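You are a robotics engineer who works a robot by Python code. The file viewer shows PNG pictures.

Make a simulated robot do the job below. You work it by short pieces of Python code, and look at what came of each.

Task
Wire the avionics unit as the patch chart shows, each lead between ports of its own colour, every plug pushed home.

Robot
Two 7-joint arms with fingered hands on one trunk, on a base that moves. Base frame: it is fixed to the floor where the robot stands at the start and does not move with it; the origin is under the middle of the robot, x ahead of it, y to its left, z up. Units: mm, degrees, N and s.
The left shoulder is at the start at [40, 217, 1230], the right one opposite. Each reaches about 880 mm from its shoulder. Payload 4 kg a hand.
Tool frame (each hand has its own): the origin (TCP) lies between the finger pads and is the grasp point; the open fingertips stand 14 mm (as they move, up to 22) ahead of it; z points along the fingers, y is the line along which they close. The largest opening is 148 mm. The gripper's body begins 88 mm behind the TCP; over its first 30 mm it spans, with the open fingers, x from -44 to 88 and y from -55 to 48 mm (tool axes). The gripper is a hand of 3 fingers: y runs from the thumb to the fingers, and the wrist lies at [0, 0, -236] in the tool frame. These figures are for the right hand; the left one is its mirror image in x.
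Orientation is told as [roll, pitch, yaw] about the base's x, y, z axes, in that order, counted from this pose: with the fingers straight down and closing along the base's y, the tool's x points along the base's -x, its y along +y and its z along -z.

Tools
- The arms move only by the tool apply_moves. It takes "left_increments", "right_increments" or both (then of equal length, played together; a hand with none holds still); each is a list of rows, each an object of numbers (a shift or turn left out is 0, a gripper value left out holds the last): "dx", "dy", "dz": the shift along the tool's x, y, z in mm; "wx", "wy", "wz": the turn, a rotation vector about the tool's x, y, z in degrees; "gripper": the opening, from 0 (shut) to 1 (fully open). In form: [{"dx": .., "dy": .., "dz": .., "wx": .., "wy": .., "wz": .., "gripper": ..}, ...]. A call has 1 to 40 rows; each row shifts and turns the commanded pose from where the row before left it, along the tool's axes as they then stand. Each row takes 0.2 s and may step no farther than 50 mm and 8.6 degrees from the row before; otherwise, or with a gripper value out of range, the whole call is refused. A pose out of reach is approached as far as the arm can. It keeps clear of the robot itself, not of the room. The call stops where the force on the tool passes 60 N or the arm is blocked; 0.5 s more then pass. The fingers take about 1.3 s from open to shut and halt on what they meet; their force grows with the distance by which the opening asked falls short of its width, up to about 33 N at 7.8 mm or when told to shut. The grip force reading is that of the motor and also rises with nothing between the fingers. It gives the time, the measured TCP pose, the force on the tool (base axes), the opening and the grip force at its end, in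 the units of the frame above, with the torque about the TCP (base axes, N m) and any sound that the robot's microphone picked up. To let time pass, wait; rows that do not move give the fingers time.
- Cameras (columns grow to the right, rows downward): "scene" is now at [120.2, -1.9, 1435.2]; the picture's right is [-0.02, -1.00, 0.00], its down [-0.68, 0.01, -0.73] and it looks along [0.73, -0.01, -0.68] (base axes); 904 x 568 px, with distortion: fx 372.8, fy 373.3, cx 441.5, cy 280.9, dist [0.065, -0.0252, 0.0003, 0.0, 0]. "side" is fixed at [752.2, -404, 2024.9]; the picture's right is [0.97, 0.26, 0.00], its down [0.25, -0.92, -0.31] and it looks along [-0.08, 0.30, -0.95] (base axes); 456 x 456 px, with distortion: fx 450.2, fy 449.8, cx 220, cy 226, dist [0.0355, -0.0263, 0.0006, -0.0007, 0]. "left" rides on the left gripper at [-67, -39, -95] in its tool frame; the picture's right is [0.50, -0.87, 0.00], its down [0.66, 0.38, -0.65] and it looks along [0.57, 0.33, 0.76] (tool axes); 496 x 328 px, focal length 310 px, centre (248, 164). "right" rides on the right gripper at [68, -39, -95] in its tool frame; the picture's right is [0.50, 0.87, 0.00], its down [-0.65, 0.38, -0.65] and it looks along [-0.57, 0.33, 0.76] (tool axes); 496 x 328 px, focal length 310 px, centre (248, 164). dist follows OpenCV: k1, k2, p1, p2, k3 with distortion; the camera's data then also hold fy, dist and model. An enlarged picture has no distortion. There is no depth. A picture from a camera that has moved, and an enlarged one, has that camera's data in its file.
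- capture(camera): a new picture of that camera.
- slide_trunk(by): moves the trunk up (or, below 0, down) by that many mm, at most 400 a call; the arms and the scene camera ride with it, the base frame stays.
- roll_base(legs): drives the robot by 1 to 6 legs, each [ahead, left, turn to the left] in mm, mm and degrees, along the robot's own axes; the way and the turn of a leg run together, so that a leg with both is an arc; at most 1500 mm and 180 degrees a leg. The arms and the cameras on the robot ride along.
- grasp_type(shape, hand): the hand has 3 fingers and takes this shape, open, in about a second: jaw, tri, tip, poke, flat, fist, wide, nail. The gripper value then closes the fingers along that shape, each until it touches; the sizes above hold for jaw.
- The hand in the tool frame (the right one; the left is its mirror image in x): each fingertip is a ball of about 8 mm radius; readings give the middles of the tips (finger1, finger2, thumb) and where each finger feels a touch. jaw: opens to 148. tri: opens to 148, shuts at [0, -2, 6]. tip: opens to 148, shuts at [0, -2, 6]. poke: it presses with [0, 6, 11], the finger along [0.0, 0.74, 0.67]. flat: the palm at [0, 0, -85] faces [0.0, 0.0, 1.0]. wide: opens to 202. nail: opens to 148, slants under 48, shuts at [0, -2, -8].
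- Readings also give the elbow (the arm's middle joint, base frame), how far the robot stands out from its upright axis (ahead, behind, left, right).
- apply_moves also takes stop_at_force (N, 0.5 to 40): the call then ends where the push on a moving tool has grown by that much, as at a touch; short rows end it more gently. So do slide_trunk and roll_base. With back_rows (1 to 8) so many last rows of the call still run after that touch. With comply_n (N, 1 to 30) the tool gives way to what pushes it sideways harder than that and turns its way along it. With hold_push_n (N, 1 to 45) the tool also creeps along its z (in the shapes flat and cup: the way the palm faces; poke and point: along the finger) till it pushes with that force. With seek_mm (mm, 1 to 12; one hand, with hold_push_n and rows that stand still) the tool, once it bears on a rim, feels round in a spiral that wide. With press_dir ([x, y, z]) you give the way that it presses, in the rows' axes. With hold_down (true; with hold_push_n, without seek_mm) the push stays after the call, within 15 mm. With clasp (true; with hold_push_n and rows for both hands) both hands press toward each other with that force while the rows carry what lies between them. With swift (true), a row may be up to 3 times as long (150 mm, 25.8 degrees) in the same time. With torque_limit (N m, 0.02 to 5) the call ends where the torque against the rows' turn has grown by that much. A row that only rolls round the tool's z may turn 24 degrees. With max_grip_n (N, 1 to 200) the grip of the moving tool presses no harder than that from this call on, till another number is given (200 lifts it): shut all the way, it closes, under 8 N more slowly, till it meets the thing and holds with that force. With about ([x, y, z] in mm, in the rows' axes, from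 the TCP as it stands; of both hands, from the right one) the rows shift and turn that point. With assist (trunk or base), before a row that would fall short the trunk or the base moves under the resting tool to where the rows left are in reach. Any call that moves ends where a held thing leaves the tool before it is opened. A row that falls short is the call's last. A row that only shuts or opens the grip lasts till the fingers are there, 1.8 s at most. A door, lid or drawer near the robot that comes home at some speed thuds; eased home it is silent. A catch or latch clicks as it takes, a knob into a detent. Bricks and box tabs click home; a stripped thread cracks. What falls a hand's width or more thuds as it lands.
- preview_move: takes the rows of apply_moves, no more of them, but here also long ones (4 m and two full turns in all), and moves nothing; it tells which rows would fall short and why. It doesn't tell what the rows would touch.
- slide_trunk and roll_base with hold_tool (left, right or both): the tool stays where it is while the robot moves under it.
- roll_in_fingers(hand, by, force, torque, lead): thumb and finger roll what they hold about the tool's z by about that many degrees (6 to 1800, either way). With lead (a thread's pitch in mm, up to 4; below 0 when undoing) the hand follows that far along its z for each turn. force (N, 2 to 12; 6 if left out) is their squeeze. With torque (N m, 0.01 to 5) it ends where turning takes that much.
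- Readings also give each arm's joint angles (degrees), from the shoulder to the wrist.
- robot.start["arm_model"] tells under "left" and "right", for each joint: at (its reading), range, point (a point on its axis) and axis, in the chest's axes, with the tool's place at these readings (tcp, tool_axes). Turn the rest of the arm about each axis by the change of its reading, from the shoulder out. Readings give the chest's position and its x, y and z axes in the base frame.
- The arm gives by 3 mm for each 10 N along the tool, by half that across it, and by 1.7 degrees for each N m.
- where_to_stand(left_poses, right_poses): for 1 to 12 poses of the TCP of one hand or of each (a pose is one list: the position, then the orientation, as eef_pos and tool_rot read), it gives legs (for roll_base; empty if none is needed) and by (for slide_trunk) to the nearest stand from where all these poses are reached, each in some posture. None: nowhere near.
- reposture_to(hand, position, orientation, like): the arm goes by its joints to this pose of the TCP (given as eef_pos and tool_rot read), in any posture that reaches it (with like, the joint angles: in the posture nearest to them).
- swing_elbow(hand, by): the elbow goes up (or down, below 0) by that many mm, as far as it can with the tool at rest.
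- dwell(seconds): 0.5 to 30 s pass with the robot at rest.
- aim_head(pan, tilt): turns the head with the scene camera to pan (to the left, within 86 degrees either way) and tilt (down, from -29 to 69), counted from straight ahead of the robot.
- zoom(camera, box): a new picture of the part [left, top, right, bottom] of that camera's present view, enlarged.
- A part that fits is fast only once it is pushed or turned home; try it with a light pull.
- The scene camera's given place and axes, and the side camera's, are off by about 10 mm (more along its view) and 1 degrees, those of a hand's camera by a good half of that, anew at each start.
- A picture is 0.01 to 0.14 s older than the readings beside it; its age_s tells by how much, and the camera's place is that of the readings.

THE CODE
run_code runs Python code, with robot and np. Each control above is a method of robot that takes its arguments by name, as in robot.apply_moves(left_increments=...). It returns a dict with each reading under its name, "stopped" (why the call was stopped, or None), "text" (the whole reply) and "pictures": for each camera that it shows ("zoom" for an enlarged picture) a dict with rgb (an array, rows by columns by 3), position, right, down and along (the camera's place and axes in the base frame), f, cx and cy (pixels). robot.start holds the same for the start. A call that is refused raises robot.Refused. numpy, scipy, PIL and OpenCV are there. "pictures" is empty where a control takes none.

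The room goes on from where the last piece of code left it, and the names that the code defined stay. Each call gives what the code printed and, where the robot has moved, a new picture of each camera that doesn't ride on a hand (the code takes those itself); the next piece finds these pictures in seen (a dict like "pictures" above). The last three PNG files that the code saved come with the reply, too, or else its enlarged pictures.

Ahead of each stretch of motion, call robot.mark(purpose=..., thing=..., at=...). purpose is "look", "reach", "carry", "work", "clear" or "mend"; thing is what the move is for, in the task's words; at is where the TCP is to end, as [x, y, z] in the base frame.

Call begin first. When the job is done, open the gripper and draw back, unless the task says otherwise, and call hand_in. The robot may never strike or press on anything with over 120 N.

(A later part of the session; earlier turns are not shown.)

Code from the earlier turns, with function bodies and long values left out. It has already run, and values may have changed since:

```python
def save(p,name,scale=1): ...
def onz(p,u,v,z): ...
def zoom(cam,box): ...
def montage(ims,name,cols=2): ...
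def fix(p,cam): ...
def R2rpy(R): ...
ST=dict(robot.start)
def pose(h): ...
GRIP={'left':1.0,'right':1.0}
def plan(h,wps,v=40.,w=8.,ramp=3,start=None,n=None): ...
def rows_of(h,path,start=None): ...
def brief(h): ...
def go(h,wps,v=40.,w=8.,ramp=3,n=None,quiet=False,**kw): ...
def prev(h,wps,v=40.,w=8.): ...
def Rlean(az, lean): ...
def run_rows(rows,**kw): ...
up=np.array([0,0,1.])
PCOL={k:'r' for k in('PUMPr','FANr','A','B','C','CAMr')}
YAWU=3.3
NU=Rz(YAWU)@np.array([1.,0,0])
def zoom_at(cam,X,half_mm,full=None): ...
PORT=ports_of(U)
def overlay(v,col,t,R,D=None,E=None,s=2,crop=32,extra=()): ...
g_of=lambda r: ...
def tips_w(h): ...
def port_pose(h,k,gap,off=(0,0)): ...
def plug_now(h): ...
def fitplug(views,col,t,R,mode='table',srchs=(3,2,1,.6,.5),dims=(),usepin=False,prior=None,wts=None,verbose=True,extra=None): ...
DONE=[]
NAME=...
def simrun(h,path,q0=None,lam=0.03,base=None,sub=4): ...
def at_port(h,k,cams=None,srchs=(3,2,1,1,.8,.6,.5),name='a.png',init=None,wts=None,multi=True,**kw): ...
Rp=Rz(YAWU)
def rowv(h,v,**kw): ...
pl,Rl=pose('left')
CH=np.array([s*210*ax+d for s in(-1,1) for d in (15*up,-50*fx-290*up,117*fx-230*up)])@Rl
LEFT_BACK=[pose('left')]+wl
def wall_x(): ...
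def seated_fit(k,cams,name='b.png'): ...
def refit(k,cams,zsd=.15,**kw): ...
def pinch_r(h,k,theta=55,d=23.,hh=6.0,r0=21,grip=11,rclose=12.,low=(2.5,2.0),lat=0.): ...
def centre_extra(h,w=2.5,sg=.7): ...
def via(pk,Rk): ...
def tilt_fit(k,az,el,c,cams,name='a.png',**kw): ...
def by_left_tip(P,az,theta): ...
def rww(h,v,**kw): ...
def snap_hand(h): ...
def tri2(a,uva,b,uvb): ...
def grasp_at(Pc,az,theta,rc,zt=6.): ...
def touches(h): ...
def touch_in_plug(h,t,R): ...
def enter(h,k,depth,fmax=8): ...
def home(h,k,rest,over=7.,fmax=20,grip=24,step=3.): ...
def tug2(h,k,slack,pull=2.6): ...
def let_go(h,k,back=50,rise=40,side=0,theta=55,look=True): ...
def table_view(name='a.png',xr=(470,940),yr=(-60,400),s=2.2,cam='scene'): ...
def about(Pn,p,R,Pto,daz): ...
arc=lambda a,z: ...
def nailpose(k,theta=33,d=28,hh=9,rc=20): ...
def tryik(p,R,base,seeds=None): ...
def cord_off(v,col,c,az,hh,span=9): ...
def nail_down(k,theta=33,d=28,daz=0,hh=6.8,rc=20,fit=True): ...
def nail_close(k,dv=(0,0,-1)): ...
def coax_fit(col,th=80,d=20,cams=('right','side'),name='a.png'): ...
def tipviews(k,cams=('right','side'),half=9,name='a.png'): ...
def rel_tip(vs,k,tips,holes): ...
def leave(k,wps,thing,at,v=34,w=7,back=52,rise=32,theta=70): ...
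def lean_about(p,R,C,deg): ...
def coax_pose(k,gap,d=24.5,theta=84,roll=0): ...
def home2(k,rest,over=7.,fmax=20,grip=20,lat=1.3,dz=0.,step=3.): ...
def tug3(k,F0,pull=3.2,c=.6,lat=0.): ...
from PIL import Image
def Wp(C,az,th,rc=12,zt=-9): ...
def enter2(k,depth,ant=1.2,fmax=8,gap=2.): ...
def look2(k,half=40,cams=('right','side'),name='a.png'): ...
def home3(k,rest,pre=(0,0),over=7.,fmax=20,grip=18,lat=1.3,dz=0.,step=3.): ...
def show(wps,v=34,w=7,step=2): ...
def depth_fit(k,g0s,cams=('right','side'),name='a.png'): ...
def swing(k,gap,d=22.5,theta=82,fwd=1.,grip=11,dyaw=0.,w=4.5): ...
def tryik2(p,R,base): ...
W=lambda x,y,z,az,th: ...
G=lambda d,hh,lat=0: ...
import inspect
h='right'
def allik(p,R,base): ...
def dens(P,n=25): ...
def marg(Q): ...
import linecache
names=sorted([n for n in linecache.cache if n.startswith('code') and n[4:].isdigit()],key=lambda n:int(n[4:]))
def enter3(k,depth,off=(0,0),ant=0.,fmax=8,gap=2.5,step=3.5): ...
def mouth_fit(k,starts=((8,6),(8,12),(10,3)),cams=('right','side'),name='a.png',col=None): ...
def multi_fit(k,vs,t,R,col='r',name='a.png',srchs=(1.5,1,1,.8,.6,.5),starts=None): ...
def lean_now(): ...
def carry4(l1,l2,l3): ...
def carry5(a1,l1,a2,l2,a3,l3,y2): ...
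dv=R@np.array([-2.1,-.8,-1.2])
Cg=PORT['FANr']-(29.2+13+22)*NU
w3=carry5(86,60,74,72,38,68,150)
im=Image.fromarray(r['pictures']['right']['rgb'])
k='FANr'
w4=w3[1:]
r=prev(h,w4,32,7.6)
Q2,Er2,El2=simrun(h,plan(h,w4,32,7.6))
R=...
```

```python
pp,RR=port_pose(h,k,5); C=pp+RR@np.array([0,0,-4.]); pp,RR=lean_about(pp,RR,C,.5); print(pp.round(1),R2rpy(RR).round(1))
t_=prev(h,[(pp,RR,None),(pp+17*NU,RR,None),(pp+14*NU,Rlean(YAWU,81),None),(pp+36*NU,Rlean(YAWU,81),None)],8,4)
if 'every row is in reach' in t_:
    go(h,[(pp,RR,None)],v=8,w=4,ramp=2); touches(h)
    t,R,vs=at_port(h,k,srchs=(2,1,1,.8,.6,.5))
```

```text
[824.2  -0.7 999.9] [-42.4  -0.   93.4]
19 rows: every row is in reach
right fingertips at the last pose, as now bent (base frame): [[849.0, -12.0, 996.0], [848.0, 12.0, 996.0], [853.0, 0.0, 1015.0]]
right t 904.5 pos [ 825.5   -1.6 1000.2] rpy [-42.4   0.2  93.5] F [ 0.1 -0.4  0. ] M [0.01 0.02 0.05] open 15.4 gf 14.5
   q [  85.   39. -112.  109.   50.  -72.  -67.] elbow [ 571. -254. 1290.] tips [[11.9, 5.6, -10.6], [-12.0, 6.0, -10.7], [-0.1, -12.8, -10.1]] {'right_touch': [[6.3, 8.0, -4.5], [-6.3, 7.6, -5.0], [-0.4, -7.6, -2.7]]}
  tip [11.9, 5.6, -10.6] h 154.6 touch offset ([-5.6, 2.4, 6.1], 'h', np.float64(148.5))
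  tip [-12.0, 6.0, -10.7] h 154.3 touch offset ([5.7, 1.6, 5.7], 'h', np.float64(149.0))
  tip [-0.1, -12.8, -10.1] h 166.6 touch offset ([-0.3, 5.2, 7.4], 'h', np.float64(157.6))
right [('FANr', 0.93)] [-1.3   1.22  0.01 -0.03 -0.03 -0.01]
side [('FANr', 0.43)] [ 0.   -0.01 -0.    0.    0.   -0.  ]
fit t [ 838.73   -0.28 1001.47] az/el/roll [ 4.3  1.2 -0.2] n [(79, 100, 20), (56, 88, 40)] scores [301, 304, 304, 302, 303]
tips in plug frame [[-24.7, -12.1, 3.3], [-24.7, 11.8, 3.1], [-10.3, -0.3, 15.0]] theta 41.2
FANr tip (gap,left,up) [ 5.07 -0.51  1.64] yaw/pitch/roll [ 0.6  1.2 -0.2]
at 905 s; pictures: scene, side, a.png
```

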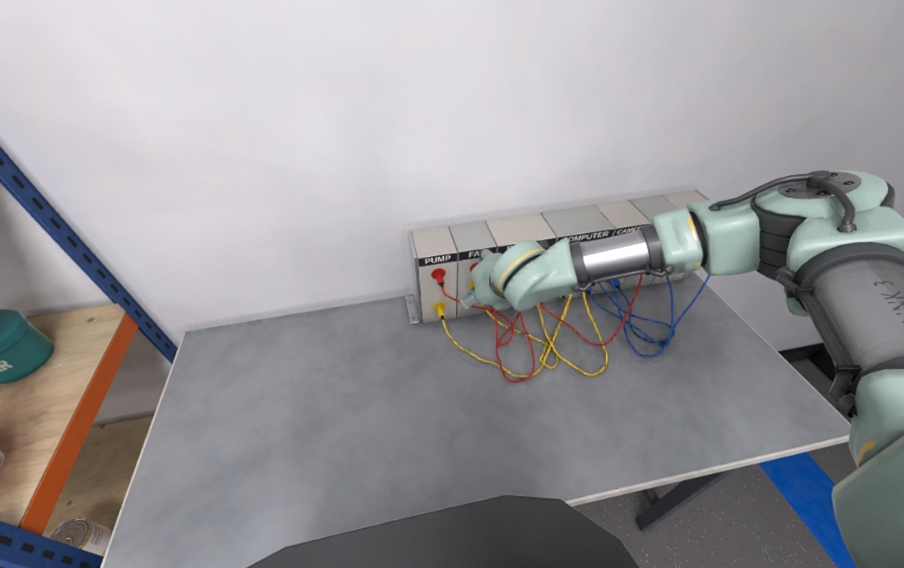

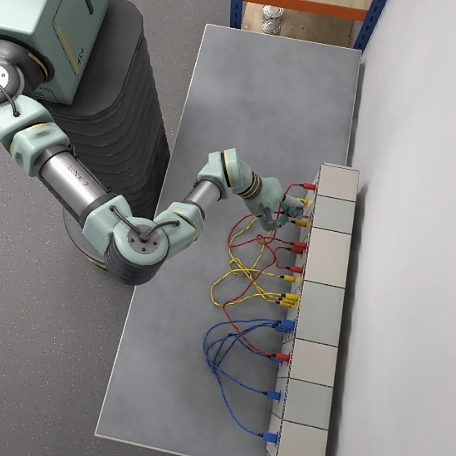

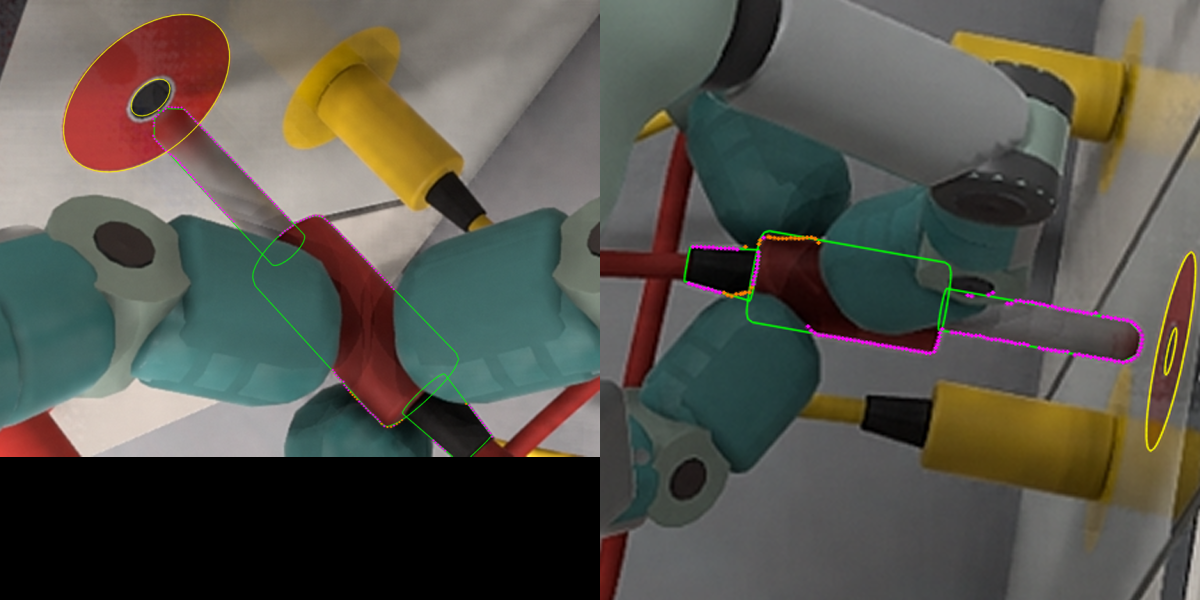

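```python
ok,dep=enter3(k,14.5,gap=3.5); brief(h); touches(h)
t,R=mouth_fit(k,starts=((12,0),(14,1),(10,2),(16,0))); print('tips rel port',((tips_w(h)-PORT[k])@Rp).round(1).tolist())
```

```text
correction [ 1.5  1.  -0.7] 1.4 1
entered: depth [13.  -0.5  0.7] of 14.5 F [-2.5  0.8 -0.1]
right t 906.7 pos [ 843.5   -0.  1000.2] rpy [-41.1  -0.1  92.9] F [-2.5  0.6 -0.1] M [-0.02 -0.03  0.01] open 14.8 gf 13.9
   q [  85.   38. -112.  104.   53.  -69.  -70.] elbow [ 579. -243. 1292.] tips [[12.2, 6.2, -9.8], [-12.0, 6.0, -10.7], [-0.3, -10.8, -12.1]] {'right_touch': [[6.2, 6.8, -4.2], [-7.3, 7.5, -4.8], [0.3, -4.9, -5.0]]}
  tip [12.2, 6.2, -9.8] h 153.8 touch offset ([-6.0, 0.6, 5.6], 'h', np.float64(149.2))
  tip [-12.0, 6.0, -10.7] h 154.6 touch offset ([4.7, 1.5, 5.9], 'h', np.float64(149.2))
  tip [-0.3, -10.8, -12.1] h 166.7 touch offset ([0.6, 5.9, 7.1], 'h', np.float64(157.5))
12 0 130 depth 13.1 [ 0.   0.9 -0. ]
14 1 130 depth 13.1 [ 0.   0.9 -0. ]
10 2 130 depth 13.1 [ 0.   0.9 -0. ]
16 0 130 depth 13.1 [ 0.   0.9 -0. ]
tips in plug frame [[-24.7, -12.9, 3.6], [-24.8, 11.3, 4.5], [-13.0, -0.6, 16.4]]
touch in plug frame [[-21.4, -7.0, -1.0], [-22.2, 6.6, -1.0], [-12.9, -1.2, 7.2]]
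tips rel port [[-40.8, -12.9, 3.0], [-40.9, 11.3, 3.9], [-29.3, -0.6, 16.0]]
at 907 s; pictures: scene, side, a.png
```

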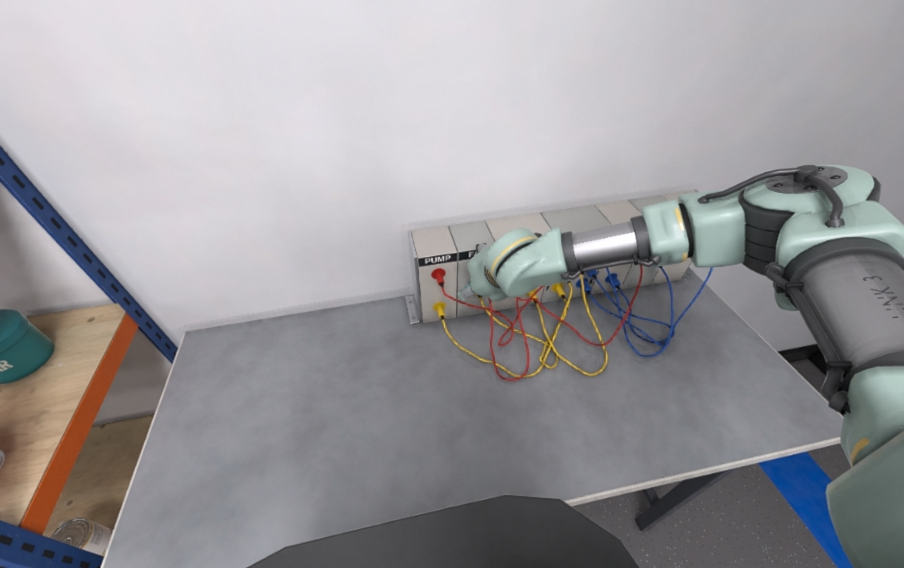

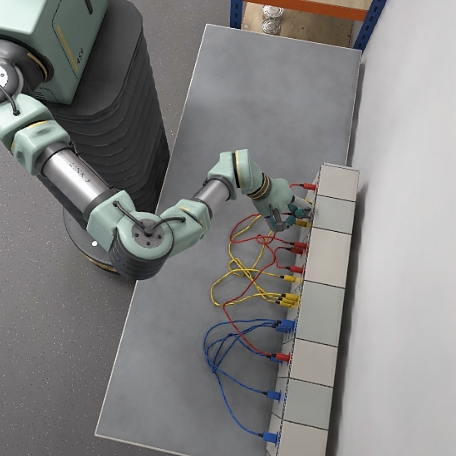

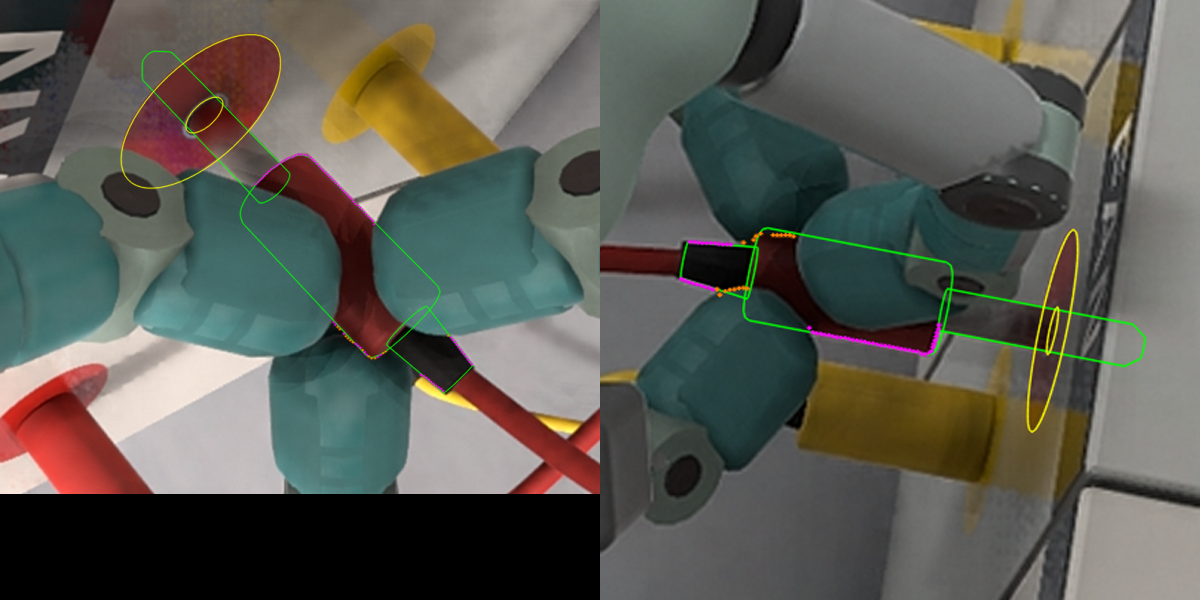

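```python
for i in range(3):
    swing(k,16.1,d=20.,fwd=1.,w=5.)
    if lean_now()>79 or sum(c is not None for c in ST.get(h+'_touch') or [])<3: break
t,R=mouth_fit(k,starts=((14,0),(16,1),(12,0)))
```

```text
STOP: stopped in row 4 (right hand): the held thing left the tool; the commanded pose is now the measured one ['stopped in row 4 (right hand): the held thing left the tool; the commanded pose is now the measured one']
right t 907.9 pos [843.4   2.  999.6] rpy [-48.4  -0.1  92.9] F [-2.3 -0.7  0.4] M [0.02 0.01 0.02] open 14.7 gf 11.1
   q [  81.   39. -111.  106.   42.  -73.  -63.] elbow [ 570. -245. 1270.] tips [[13.0, 3.1, -11.0], [-13.5, 3.6, -10.5], [0.3, -10.2, -12.1]] {'right_touch': [[5.8, 5.6, -5.6], [-7.5, 6.3, -6.2], [-0.1, -4.2, -5.1]]}
  tip [13.0, 3.1, -11.0] h 154.9 touch offset ([-7.2, 2.5, 5.4], 'h', np.float64(149.4))
  tip [-13.5, 3.6, -10.5] h 154.2 touch offset ([6.0, 2.7, 4.3], 'h', np.float64(149.3))
  tip [0.3, -10.2, -12.1] h 165.6 touch offset ([-0.4, 6.0, 7.0], 'h', np.float64(156.4))
tips rel port [[-39.9, -11.7, 4.1], [-39.5, 14.8, 3.4], [-31.7, 0.8, 14.8]] F [-2.3 -0.6  0.4]
STOP: stopped in row 4 (right hand): the held thing left the tool; the commanded pose is now the measured one ['stopped in row 4 (right hand): the held thing left the tool; the commanded pose is now the measured one']
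right t 909.5 pos [843.    0.5 998.6] rpy [-53.9   0.   92.8] F [-0.4 -0.4 -0.2] M [ 0.03  0.04 -0.01] open 14.5 gf 10.9
   q [  78.   40. -110.  108.   33.  -76.  -58.] elbow [ 566. -252. 1251.] tips [[12.5, 3.8, -11.6], [-13.5, 3.6, -10.5], [0.3, -10.2, -12.1]] {'right_touch': [[6.9, 4.1, -5.8], [-7.0, 5.5, -6.3], [-0.1, -4.1, -5.1]]}
  tip [12.5, 3.8, -11.6] h 152.7 touch offset ([-5.6, 0.3, 5.8], 'h', np.float64(149.0))
  tip [-13.5, 3.6, -10.5] h 152.2 touch offset ([6.5, 1.9, 4.2], 'h', np.float64(148.2))
  tip [0.3, -10.2, -12.1] h 164.3 touch offset ([-0.4, 6.1, 7.0], 'h', np.float64(155.2))
tips rel port [[-41.7, -12.7, 1.9], [-40.4, 13.3, 1.4], [-33.7, -0.6, 13.5]] F [-0.4 -0.4 -0.2]
STOP: stopped in row 4 (right hand): the held thing left the tool; the commanded pose is now the measured one ['stopped in row 4 (right hand): the held thing left the tool; the commanded pose is now the measured one']
right t 910.5 pos [ 842.4   -0.  1000. ] rpy [-58.6   0.   92.9] F [-0.2  0.   0.5] M [-0.02  0.02  0.  ] open 14.5 gf 10.7
   q [  74.   40. -108.  108.   26.  -78.  -55.] elbow [ 560. -254. 1238.] tips [[12.5, 3.8, -11.6], [-13.5, 3.6, -10.5], [0.3, -10.2, -12.1]] {'right_touch': [[7.2, 4.7, -6.5], [-7.5, 5.5, -6.3], None]}
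  tip [12.5, 3.8, -11.6] h 153.1 touch offset ([-5.3, 0.9, 5.1], 'h', np.float64(149.7))
  tip [-13.5, 3.6, -10.5] h 152.7 touch offset ([6.0, 1.9, 4.2], 'h', np.float64(148.9))
  tip [0.3, -10.2, -12.1] h 165.3 touch offset None
tips rel port [[-42.6, -13.1, 2.3], [-41.2, 12.9, 1.9], [-35.6, -1.0, 14.6]] F [-0.2  0.   0.5]
14 0 123 depth 14.6 [-0.3  2.7  0. ]
16 1 124 depth 14.6 [-0.3  2.8  0. ]
12 0 123 depth 14.6 [-0.3  2.7  0. ]
tips in plug frame [[-27.8, -13.4, 4.4], [-26.6, 12.6, 3.9], [-20.2, -1.2, 16.3]]
touch in plug frame [[-24.0, -8.1, 0.8], [-24.2, 6.6, 0.0], None]
at 913 s; pictures: scene, side, a.png
```

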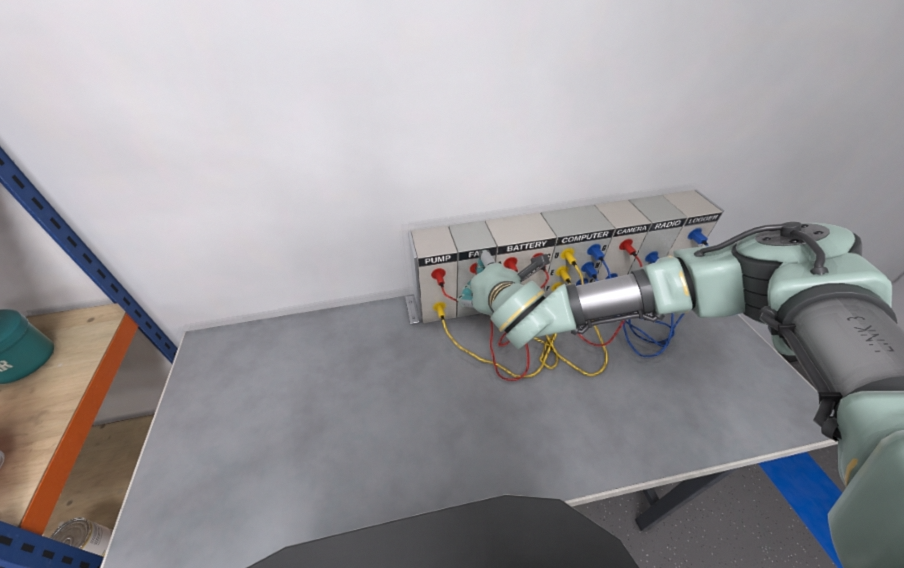

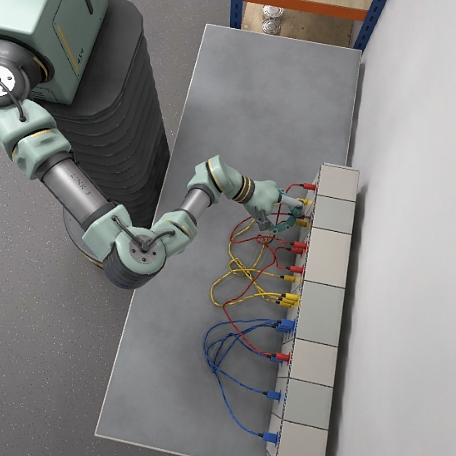

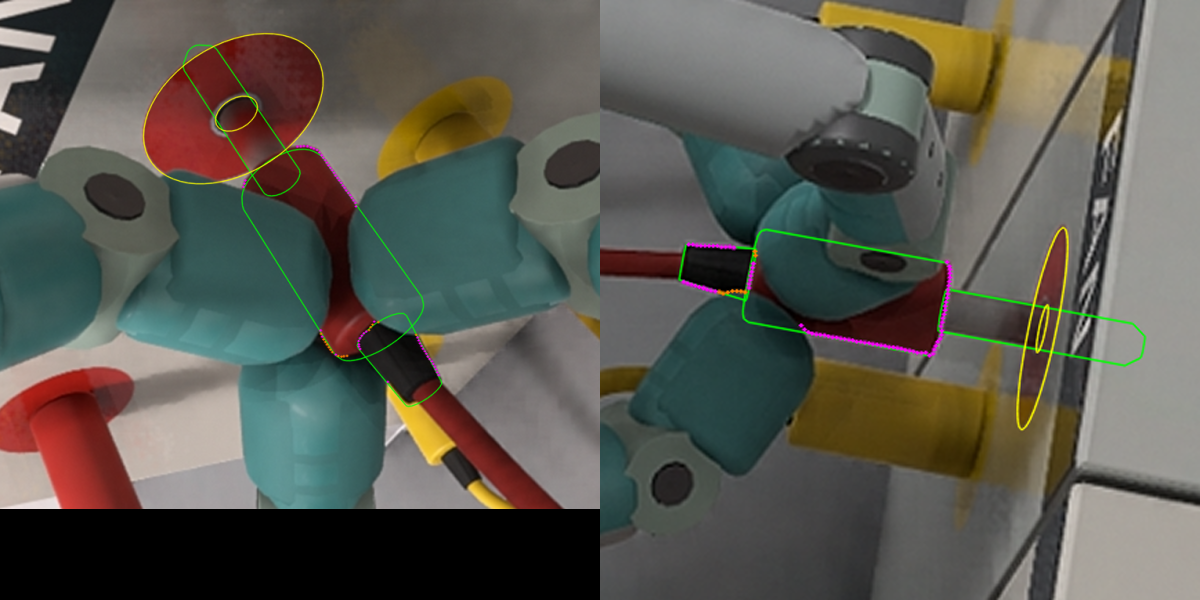

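```python
X=PORT[k]-(14.6+19.5)*NU+Rp@np.array([0,0,-.6]); R2=Rlean(YAWU,81); p2=X-R2@np.array([0,0.,-4.5])
r=prev(h,[(p2,R2,None),(p2+26*NU,R2,None)],6,5)
if 'every row is in reach' in r:
    robot.mark(purpose='mend',thing='new grip on the red plug in the FAN port',at=p2.round().tolist())
    GRIP[h]=g_of(21); path=plan(h,[(p2,R2,None)],v=5,w=5.5,ramp=2)
    run_rows({h:[dict(dx=0.,gripper=g_of(21))]+rows_of(h,path)}); brief(h); touches(h)
    t,R=mouth_fit(k,starts=((14,2),(16,1),(12,0))); print('tips rel port',((tips_w(h)-PORT[k])@Rp).round(1).tolist(),(Rp.T@np.array(ST[h+'_wrist_force'])).round(1))
```

```text
12 rows: every row is in reach
right fingertips at the last pose, as now bent (base frame): [[860.0, -11.0, 996.0], [858.0, 15.0, 997.0], [860.0, 2.0, 1010.0]]
right t 918.9 pos [844.8   1.2 998.4] rpy [-80.8  -0.2  93.7] F [-0.4  0.2  0.2] M [ 0.03 -0.01 -0.02] open 25.7 gf 0.1
   q [  61.   38. -107.  102.   -6.  -86.  -40.] elbow [ 535. -249. 1173.] tips [[18.0, 11.8, -8.2], [-17.8, 10.6, -8.3], [-0.6, -20.7, -8.6]] {}
14 2 264 depth 14.5 [-0.1  2.1  0. ]
16 1 264 depth 14.5 [-0.1  2.1  0. ]
12 0 264 depth 14.5 [-0.1  2.1  0. ]
tips in plug frame [[-23.8, -17.8, -11.0], [-23.8, 18.0, -9.7], [-17.9, 0.7, 21.0]]
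touch in plug frame []
tips rel port [[-38.1, -17.7, -12.5], [-38.0, 18.1, -11.1], [-33.3, 0.8, 19.8]] [-0.4  0.2  0.2]
at 919 s; pictures: scene, side, a.png
```

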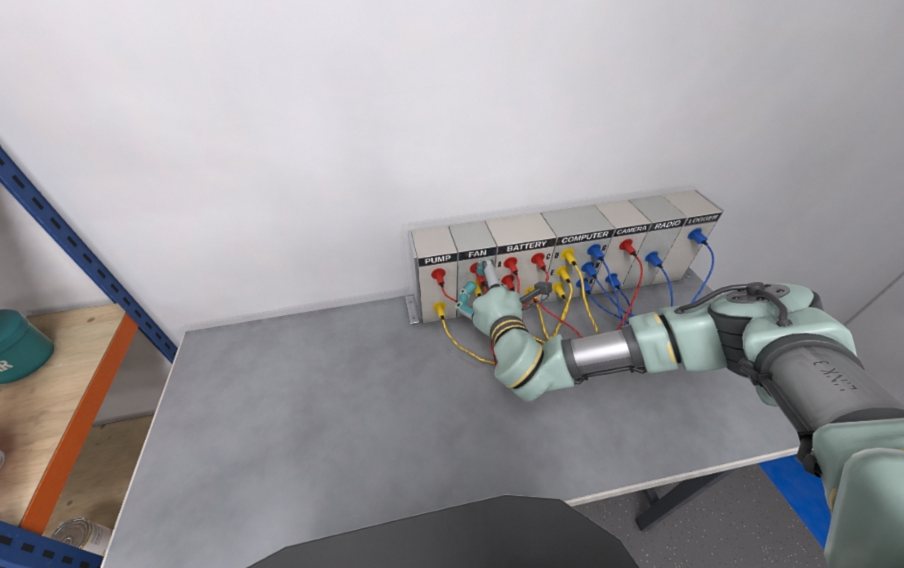

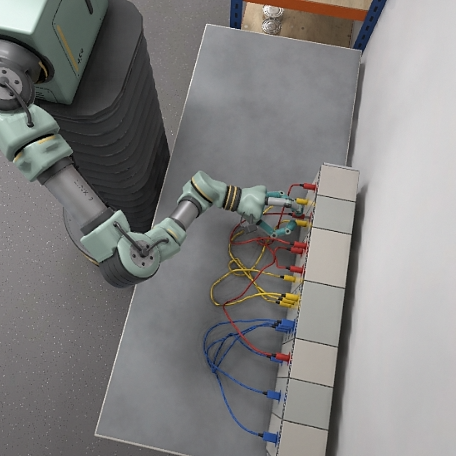

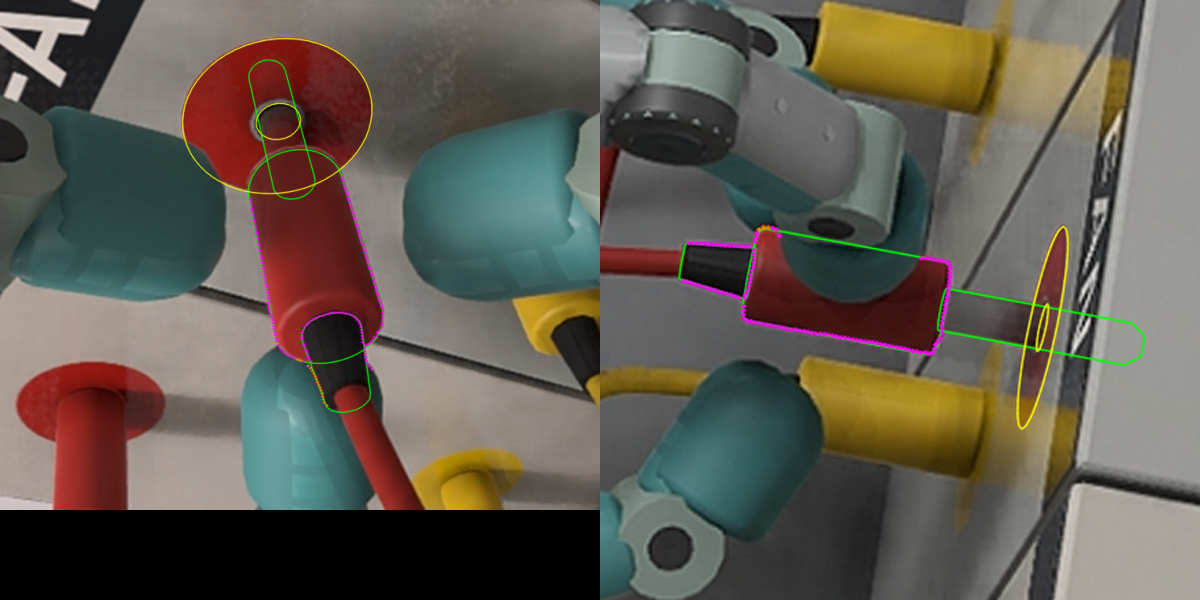

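```python
robot.mark(purpose='work',thing='push the plug home in '+NAME[k],at=(pose(h)[0]+15*NU).round().tolist())
run_rows({h:[rowv(h,[-.5,-.2,.6],gripper=g_of(16)),dict(dx=0.,gripper=g_of(9)),dict(dx=0.)]},max_grip_n=23); touches(h)
if sum(c is not None for c in ST.get(h+'_touch') or [])==3:
    ok,F=home3(k,14.7,pre=(0,0),lat=1.2,step=3.3,grip=24,over=10.5,fmax=19); print(ok)
    if ok: tug3(k,F[0],pull=5.5,lat=1.2,c=.6)
t,R,vs=seated_fit(k,('side',),name='b.png')
```

```text
tip [10.6, 6.4, -9.0] h 145.7 touch offset ([-5.1, -1.8, 2.3], 'h', np.float64(147.2))
  tip [-10.9, 6.2, -10.5] h 146.3 touch offset ([4.5, -2.7, 2.2], 'h', np.float64(148.6))
  tip [-0.1, -13.2, -9.4] h 165.2 touch offset ([-0.4, 6.3, 5.7], 'h', np.float64(158.1))
STOP: None ['heard: snap']
pushed: adv [13.6  0.6 -0.5] of 14.7 F [-15.9  -2.5   4.8] gf 23.4 tips rel port [[-24.8, -10.0, -5.5], [-25.6, 11.3, -5.1], [-22.8, 0.3, 13.0]]
True
pull: moved [-1.2 -0.3 -1.9] F [ 2.4 -0.   2.7]
FANr front of the body off the face by -1.2
at 924 s; pictures: scene, side, b.png
```

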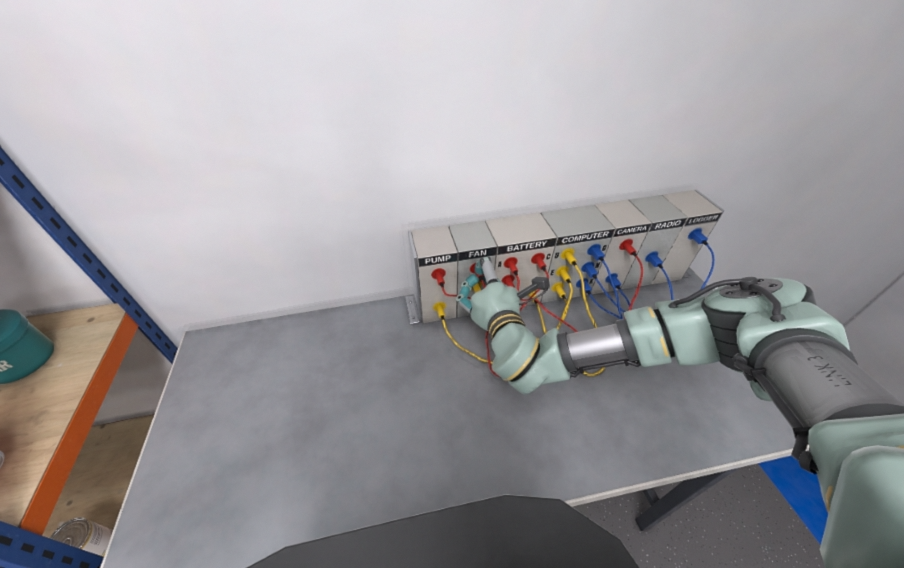

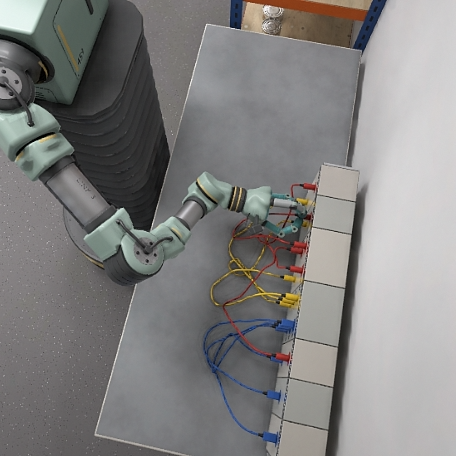

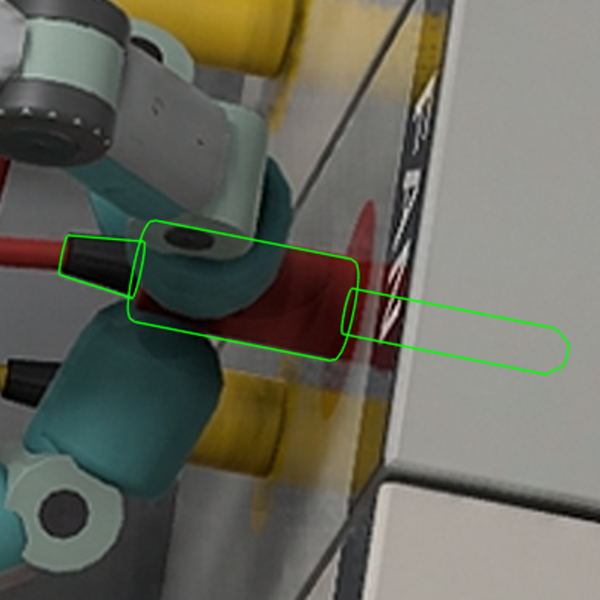

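```python
p0=pose(h)[0]; run_rows({h:[rowv(h,[-1.8,0,0])]+[dict(dx=0.)]*3}); print((Rp.T@(pose(h)[0]-p0)).round(1),(Rp.T@np.array(ST[h+'_mean force'])).round(1))
print({kk:robot.start[kk] for kk in ['right_eef_pos','right_tool_rot','right_joint angles','left_eef_pos','left_tool_rot']})
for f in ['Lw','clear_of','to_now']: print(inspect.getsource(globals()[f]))
print(CH); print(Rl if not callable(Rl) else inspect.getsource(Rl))
for w in LEFT_BACK: print(np.round(w[0]),R2rpy(w[1]).round(1))
hs=[n for n in names if 'LEFT_BACK' in ''.join(linecache.getlines(n))]; print(hs)
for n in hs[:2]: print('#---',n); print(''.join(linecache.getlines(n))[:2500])
print(ST['left_joint angles'],ST['left_eef_pos'],ST['left_tool_rot'],ST['robot x, y, heading'])
```

```text
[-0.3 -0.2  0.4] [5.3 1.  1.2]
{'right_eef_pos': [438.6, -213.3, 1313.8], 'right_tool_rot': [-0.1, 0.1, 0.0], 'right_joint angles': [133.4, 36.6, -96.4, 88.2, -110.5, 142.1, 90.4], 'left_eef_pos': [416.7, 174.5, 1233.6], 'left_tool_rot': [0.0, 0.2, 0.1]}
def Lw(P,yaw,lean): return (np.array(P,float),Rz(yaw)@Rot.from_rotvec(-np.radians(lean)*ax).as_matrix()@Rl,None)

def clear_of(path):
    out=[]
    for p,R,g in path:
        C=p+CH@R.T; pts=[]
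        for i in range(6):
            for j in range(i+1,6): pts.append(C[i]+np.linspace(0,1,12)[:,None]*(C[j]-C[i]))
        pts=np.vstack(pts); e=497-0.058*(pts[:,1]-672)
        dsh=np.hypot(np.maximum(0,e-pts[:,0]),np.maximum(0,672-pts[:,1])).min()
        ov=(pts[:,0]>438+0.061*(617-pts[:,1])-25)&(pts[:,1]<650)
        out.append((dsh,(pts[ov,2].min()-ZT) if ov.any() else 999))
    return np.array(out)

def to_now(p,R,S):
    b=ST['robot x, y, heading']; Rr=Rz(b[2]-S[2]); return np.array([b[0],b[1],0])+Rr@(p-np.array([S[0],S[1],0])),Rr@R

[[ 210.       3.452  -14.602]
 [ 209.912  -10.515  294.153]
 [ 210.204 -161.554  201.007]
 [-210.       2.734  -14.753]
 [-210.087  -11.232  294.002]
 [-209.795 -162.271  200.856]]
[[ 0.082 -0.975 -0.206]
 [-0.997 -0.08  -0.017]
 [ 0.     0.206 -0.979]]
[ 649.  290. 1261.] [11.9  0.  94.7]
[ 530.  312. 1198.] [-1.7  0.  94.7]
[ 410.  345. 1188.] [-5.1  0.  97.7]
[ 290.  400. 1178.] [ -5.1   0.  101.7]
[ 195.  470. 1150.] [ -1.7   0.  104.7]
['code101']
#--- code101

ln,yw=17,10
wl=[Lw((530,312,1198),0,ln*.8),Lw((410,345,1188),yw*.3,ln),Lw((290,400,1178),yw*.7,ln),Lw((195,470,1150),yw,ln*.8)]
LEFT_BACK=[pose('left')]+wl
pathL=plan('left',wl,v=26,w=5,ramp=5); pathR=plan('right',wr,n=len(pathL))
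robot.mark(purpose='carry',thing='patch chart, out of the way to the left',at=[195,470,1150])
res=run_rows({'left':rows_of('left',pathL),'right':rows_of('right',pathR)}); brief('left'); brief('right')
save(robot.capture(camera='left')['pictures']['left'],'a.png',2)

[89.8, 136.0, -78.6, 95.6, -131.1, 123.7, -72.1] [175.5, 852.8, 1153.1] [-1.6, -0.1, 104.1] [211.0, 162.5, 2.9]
at 925 s; pictures: scene, side
```

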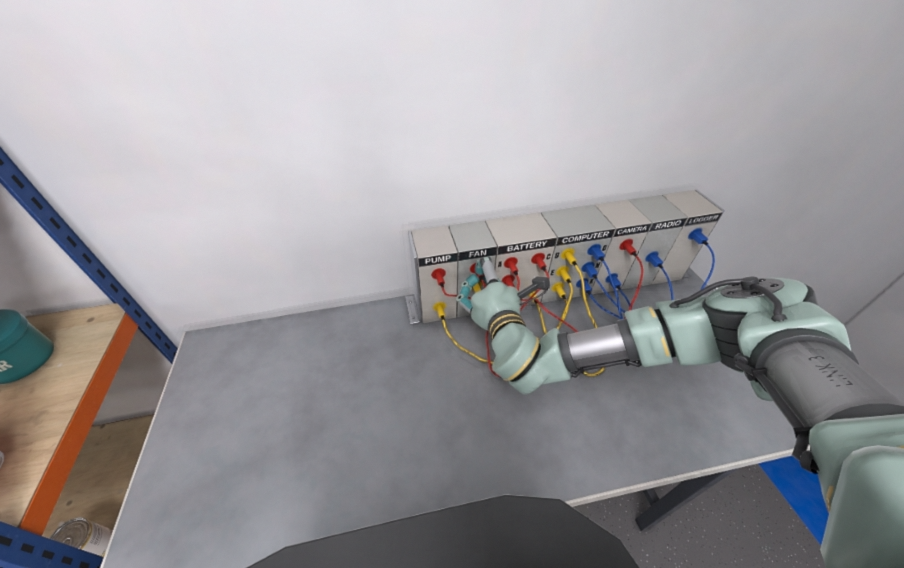

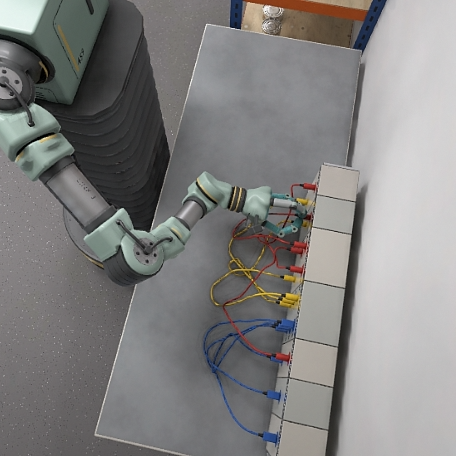

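```python
DONE.append('FANr')
pc=fix(robot.capture(camera='scene')['pictures']['scene'],'scene'); print('corner',onz(pc,830,358,0).round(),'wall foot',onz(pc,900,410,0).round())
p,R=pose(h); az0=np.degrees(np.arctan2(R[1,2],R[0,2]))
wl=[W(765,-25,1075,0,60),(np.array([690.,-130,1115]),Rlean(-6,46),None),(np.array([610.,-235,1120]),Rlean(-10,32),g_of(34))]
full=[(p-22*NU+6*up,R,None),(p-50*NU+38*up,Rlean(az0,70),None)]+wl
show(full,34,7,2); r=prev(h,full,34,7)
```

```text
corner [ 1074. -1725.     0.] wall foot [  810. -1794.     0.]
[  62.   38. -108.  100.   -7.  -84.  -39.] 0.0 [ 538. -241. 1179.]
[  65.   42. -107.  113.    4.  -88.  -46.] 0.0 [ 532. -264. 1200.]
[  72.   47. -102.  127.   30.  -97.  -52.] 0.0 [ 529. -287. 1240.]
[  78.   54.  -99.  137.   49. -104.  -52.] 0.0 [ 505. -321. 1275.]
[  83.   65.  -97.  142.   60. -100.  -57.] 0.0 [ 456. -362. 1304.]
[ 87.  76. -96. 144.  69. -94. -67.] 3.6 [ 392. -395. 1321.]
[ 90.  88. -94. 144.  80. -90. -80.] 0.0 [ 325. -414. 1328.]
[ 91.  92. -93. 142.  85. -89. -86.] 0.0 [ 297. -418. 1328.]
[ 91.  92. -93. 142.  85. -89. -86.] 0.0
15 rows: right hand would fall short: row 10, 11, 12 (row 10: joint 4 at its end (1 is at the shoulder); short by 22.0 mm and 2.0 degrees; another posture of the arm reaches the last pose; with assist the robot looks for a place from which the rows are in reach)
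right fingertips at the last pose, as now bent (base frame): [[597.0, -244.0, 1126.0], [601.0, -222.0, 1126.0], [614.0, -236.0, 1136.0]]
at 925 s; pictures: scene, side
```

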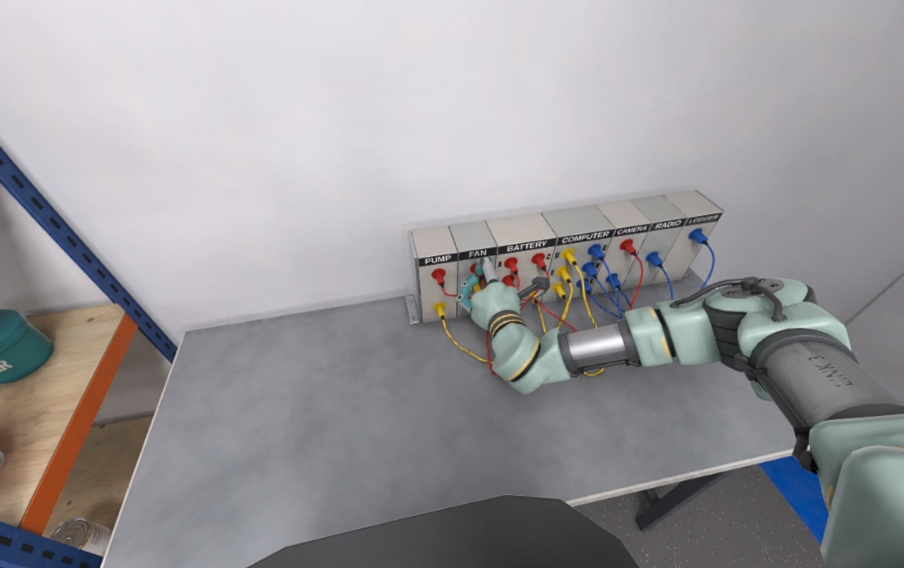

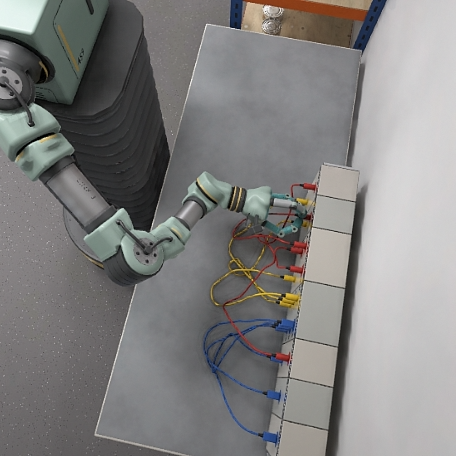

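```python
wl=[W(770,-28,1062,0,56),(np.array([705.,-135,1072]),Rlean(-8,36),None),(np.array([615.,-255,1045]),Rlean(-14,20),g_of(40))]
full=[(p-22*NU+6*up,R,None),(p-50*NU+38*up,Rlean(az0,70),None)]+wl
show(full,34,7,2); r=prev(h,full,34,7)
if 'every row is in reach' in r:
    robot.mark(purpose='clear',thing='plug in '+NAME['FANr'],at=[615,-255,1045])
    d=R.T@(-3.5*NU); rows=[dict(dx=0.,gripper=g_of(19)),dict(dx=d[0],dy=d[1],dz=d[2],gripper=g_of(21))]
    GRIP[h]=g_of(21); st=(p-3.5*NU,R)
    path=plan(h,[(p-22*NU+6*up,R,g_of(24)),(p-50*NU+38*up,Rlean(az0,70),None)]+wl,v=32,w=7,ramp=4,start=st)
    run_rows({h:rows+rows_of(h,path,st)}); brief(h)
```

```text
[  62.   38. -108.  100.   -7.  -84.  -39.] 0.0 [ 538. -241. 1179.]
[  65.   42. -106.  113.    4.  -88.  -45.] 0.0 [ 531. -264. 1199.]
[  72.   46. -103.  125.   28.  -93.  -53.] 0.0 [ 532. -284. 1240.]
[  79.   52. -101.  131.   50.  -97.  -55.] 0.0 [ 515. -312. 1275.]
[  84.   61. -100.  133.   64.  -93.  -62.] 0.0 [ 476. -349. 1303.]
[  87.   71. -100.  133.   75.  -90.  -71.] 0.0 [ 426. -380. 1317.]
[  88.   80. -100.  132.   83.  -87.  -81.] 0.0 [ 373. -402. 1321.]
[  87.   86. -101.  130.   86.  -84.  -89.] 0.0 [ 335. -412. 1322.]
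[  87.   87. -101.  130.   87.  -83.  -90.] 0.0
16 rows: every row is in reach
right fingertips at the last pose, as now bent (base frame): [[602.0, -264.0, 1053.0], [608.0, -242.0, 1053.0], [621.0, -257.0, 1060.0]]
right t 931.3 pos [ 613.  -255.  1046.9] rpy [-19.9   0.2  75.9] F [-0.3  0.4  0.6] M [ 0.   -0.02 -0.01] open 63.2 gf 0.0
   q [ 84.  88. -96. 131.  87. -85. -90.] elbow [ 327. -417. 1320.] tips [[34.7, 19.8, 0.1], [-34.9, 20.8, 1.1], [-0.7, -40.2, 1.5]] {}
at 931 s; pictures: scene, side
```

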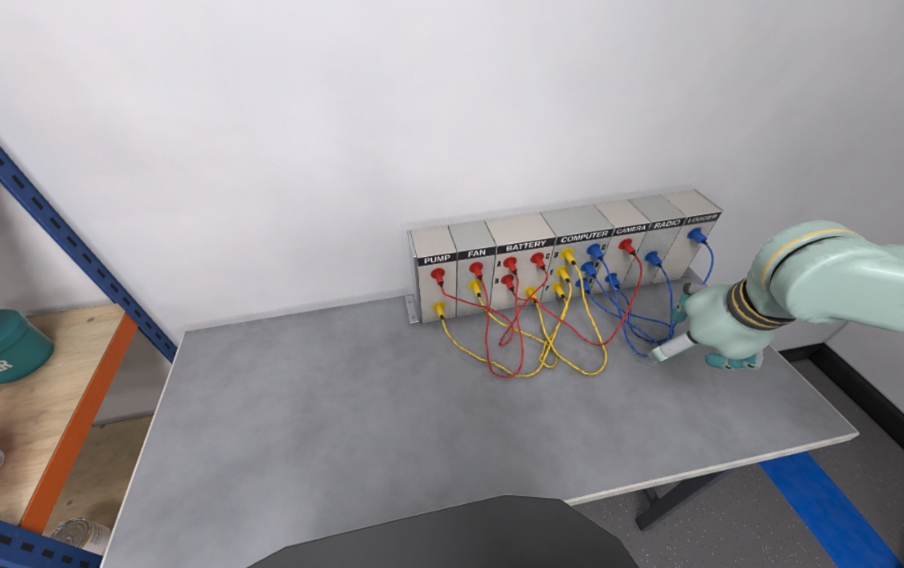

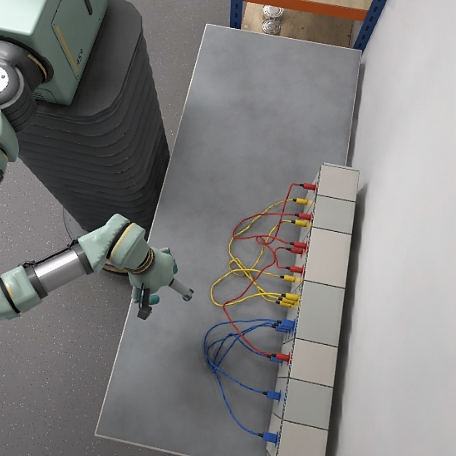

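```python
def check_all(keys=None,cams=('side','scene'),name=None):
    fulls={c:robot.capture(camera=c)['pictures'][c] for c in cams}; out={}; ims=[]
    for kk in keys or PORT:
        col=PCOL[kk]; vs=[fix(zoom_at(c,PORT[kk]-14*NU,28,fulls[c]),c) for c in cams]
        t,R,D,Es=fitplug(vs,col,PORT[kk]-.5*NU,Rp,mode='free',srchs=(2,1,1,.6,.5),prior=[4,1,1,.01,3,3],verbose=False)
        out[kk]=(round(float(-(t-PORT[kk])@NU),1),sum(len(E[0]) for E in Es) if Es else 0)
        ims.append([overlay(v,col,PORT[kk],Rp,s=1,crop=34) for v in vs])
    print(out); return ims
ims=check_all()
montage([i[0] for i in ims],'a.png',6); montage([i[1] for i in ims],'b.png',6)
z=zoom('scene',[400,175,740,390]); Image.fromarray(z['rgb']).resize((1500,int(1500*z['rgb'].shape[0]/z['rgb'].shape[1])),Image.LANCZOS).save('c.png')
```

```text
{'PUMPr': (-0.0, 88), 'PUMPy': (0.7, 81), 'FANr': (-0.1, 89), 'FANy': (-0.1, 80), 'A': (-0.0, 91), 'B': (0.1, 87), 'C': (-0.1, 92), 'BATy': (-0.2, 59), 'D': (-0.2, 89), 'E': (-0.2, 109), 'F': (-0.2, 79), 'G': (0.1, 86), 'H': (-0.1, 74), 'K': (-0.1, 81), 'CAMr': (-0.3, 98), 'CAMb': (-0.0, 104), 'RAD': (-0.3, 96), 'LOG': (-0.3, 103)}
at 931 s; pictures: c.png
```

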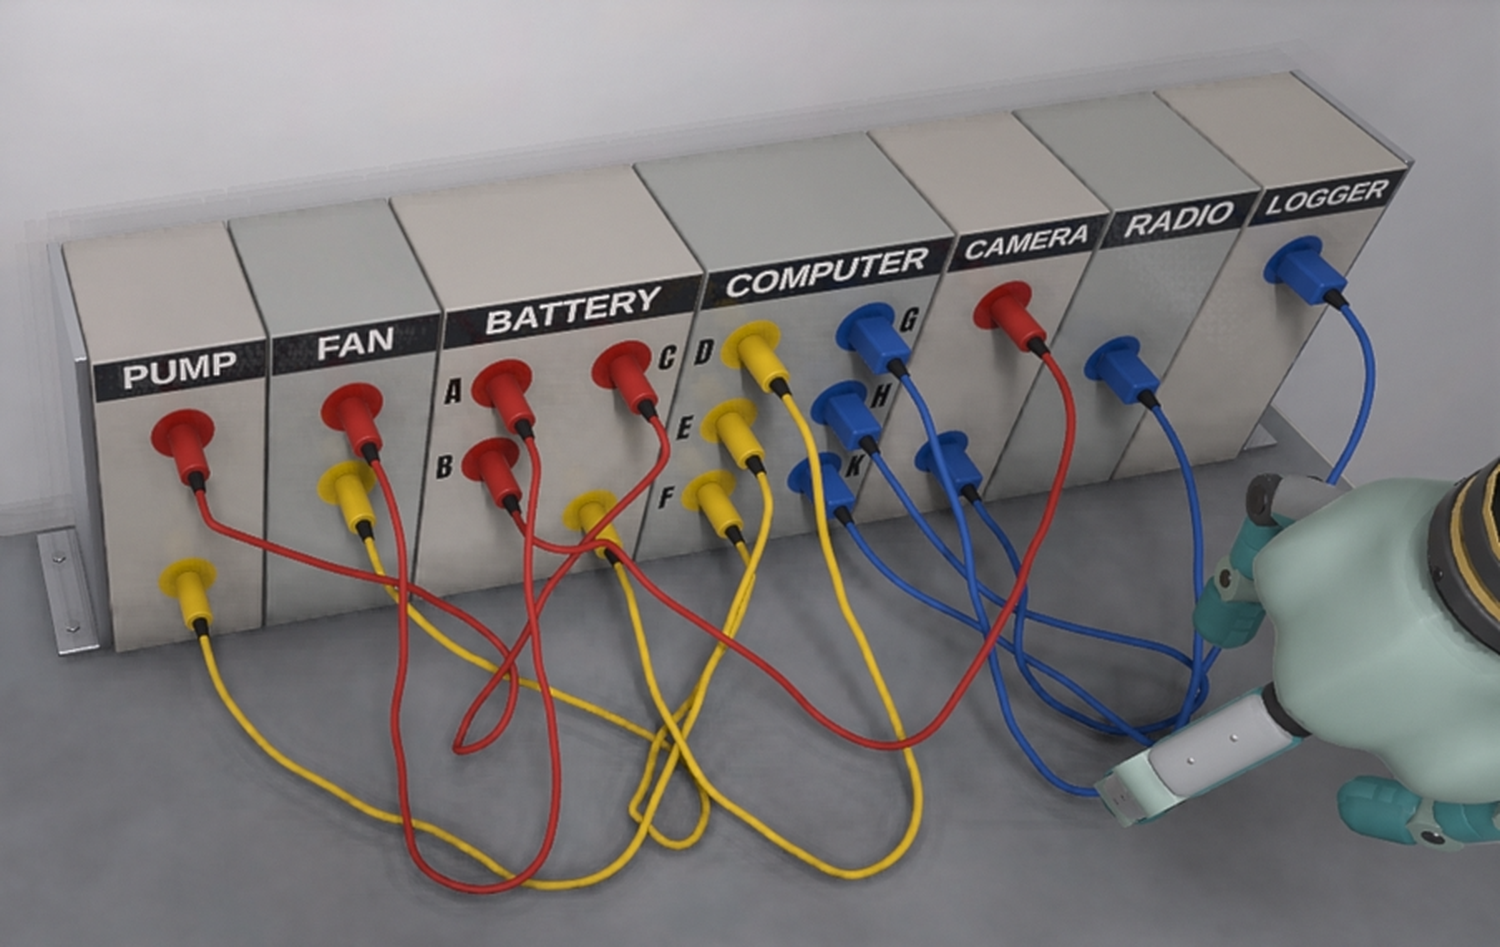

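```python
out=[]
for kk in ['PUMPy','FANy']:
    for c in ('side','scene'):
        v=fix(zoom_at(c,PORT[kk]-14*NU,24),c); out.append(overlay(v,'y',PORT[kk],Rp,s=2,crop=30))
montage(out,'a.png',2)
save(robot.capture(camera='left')['pictures']['left'],'b.png',2)
```

```text
at 931 s; pictures: a.png, b.png
```

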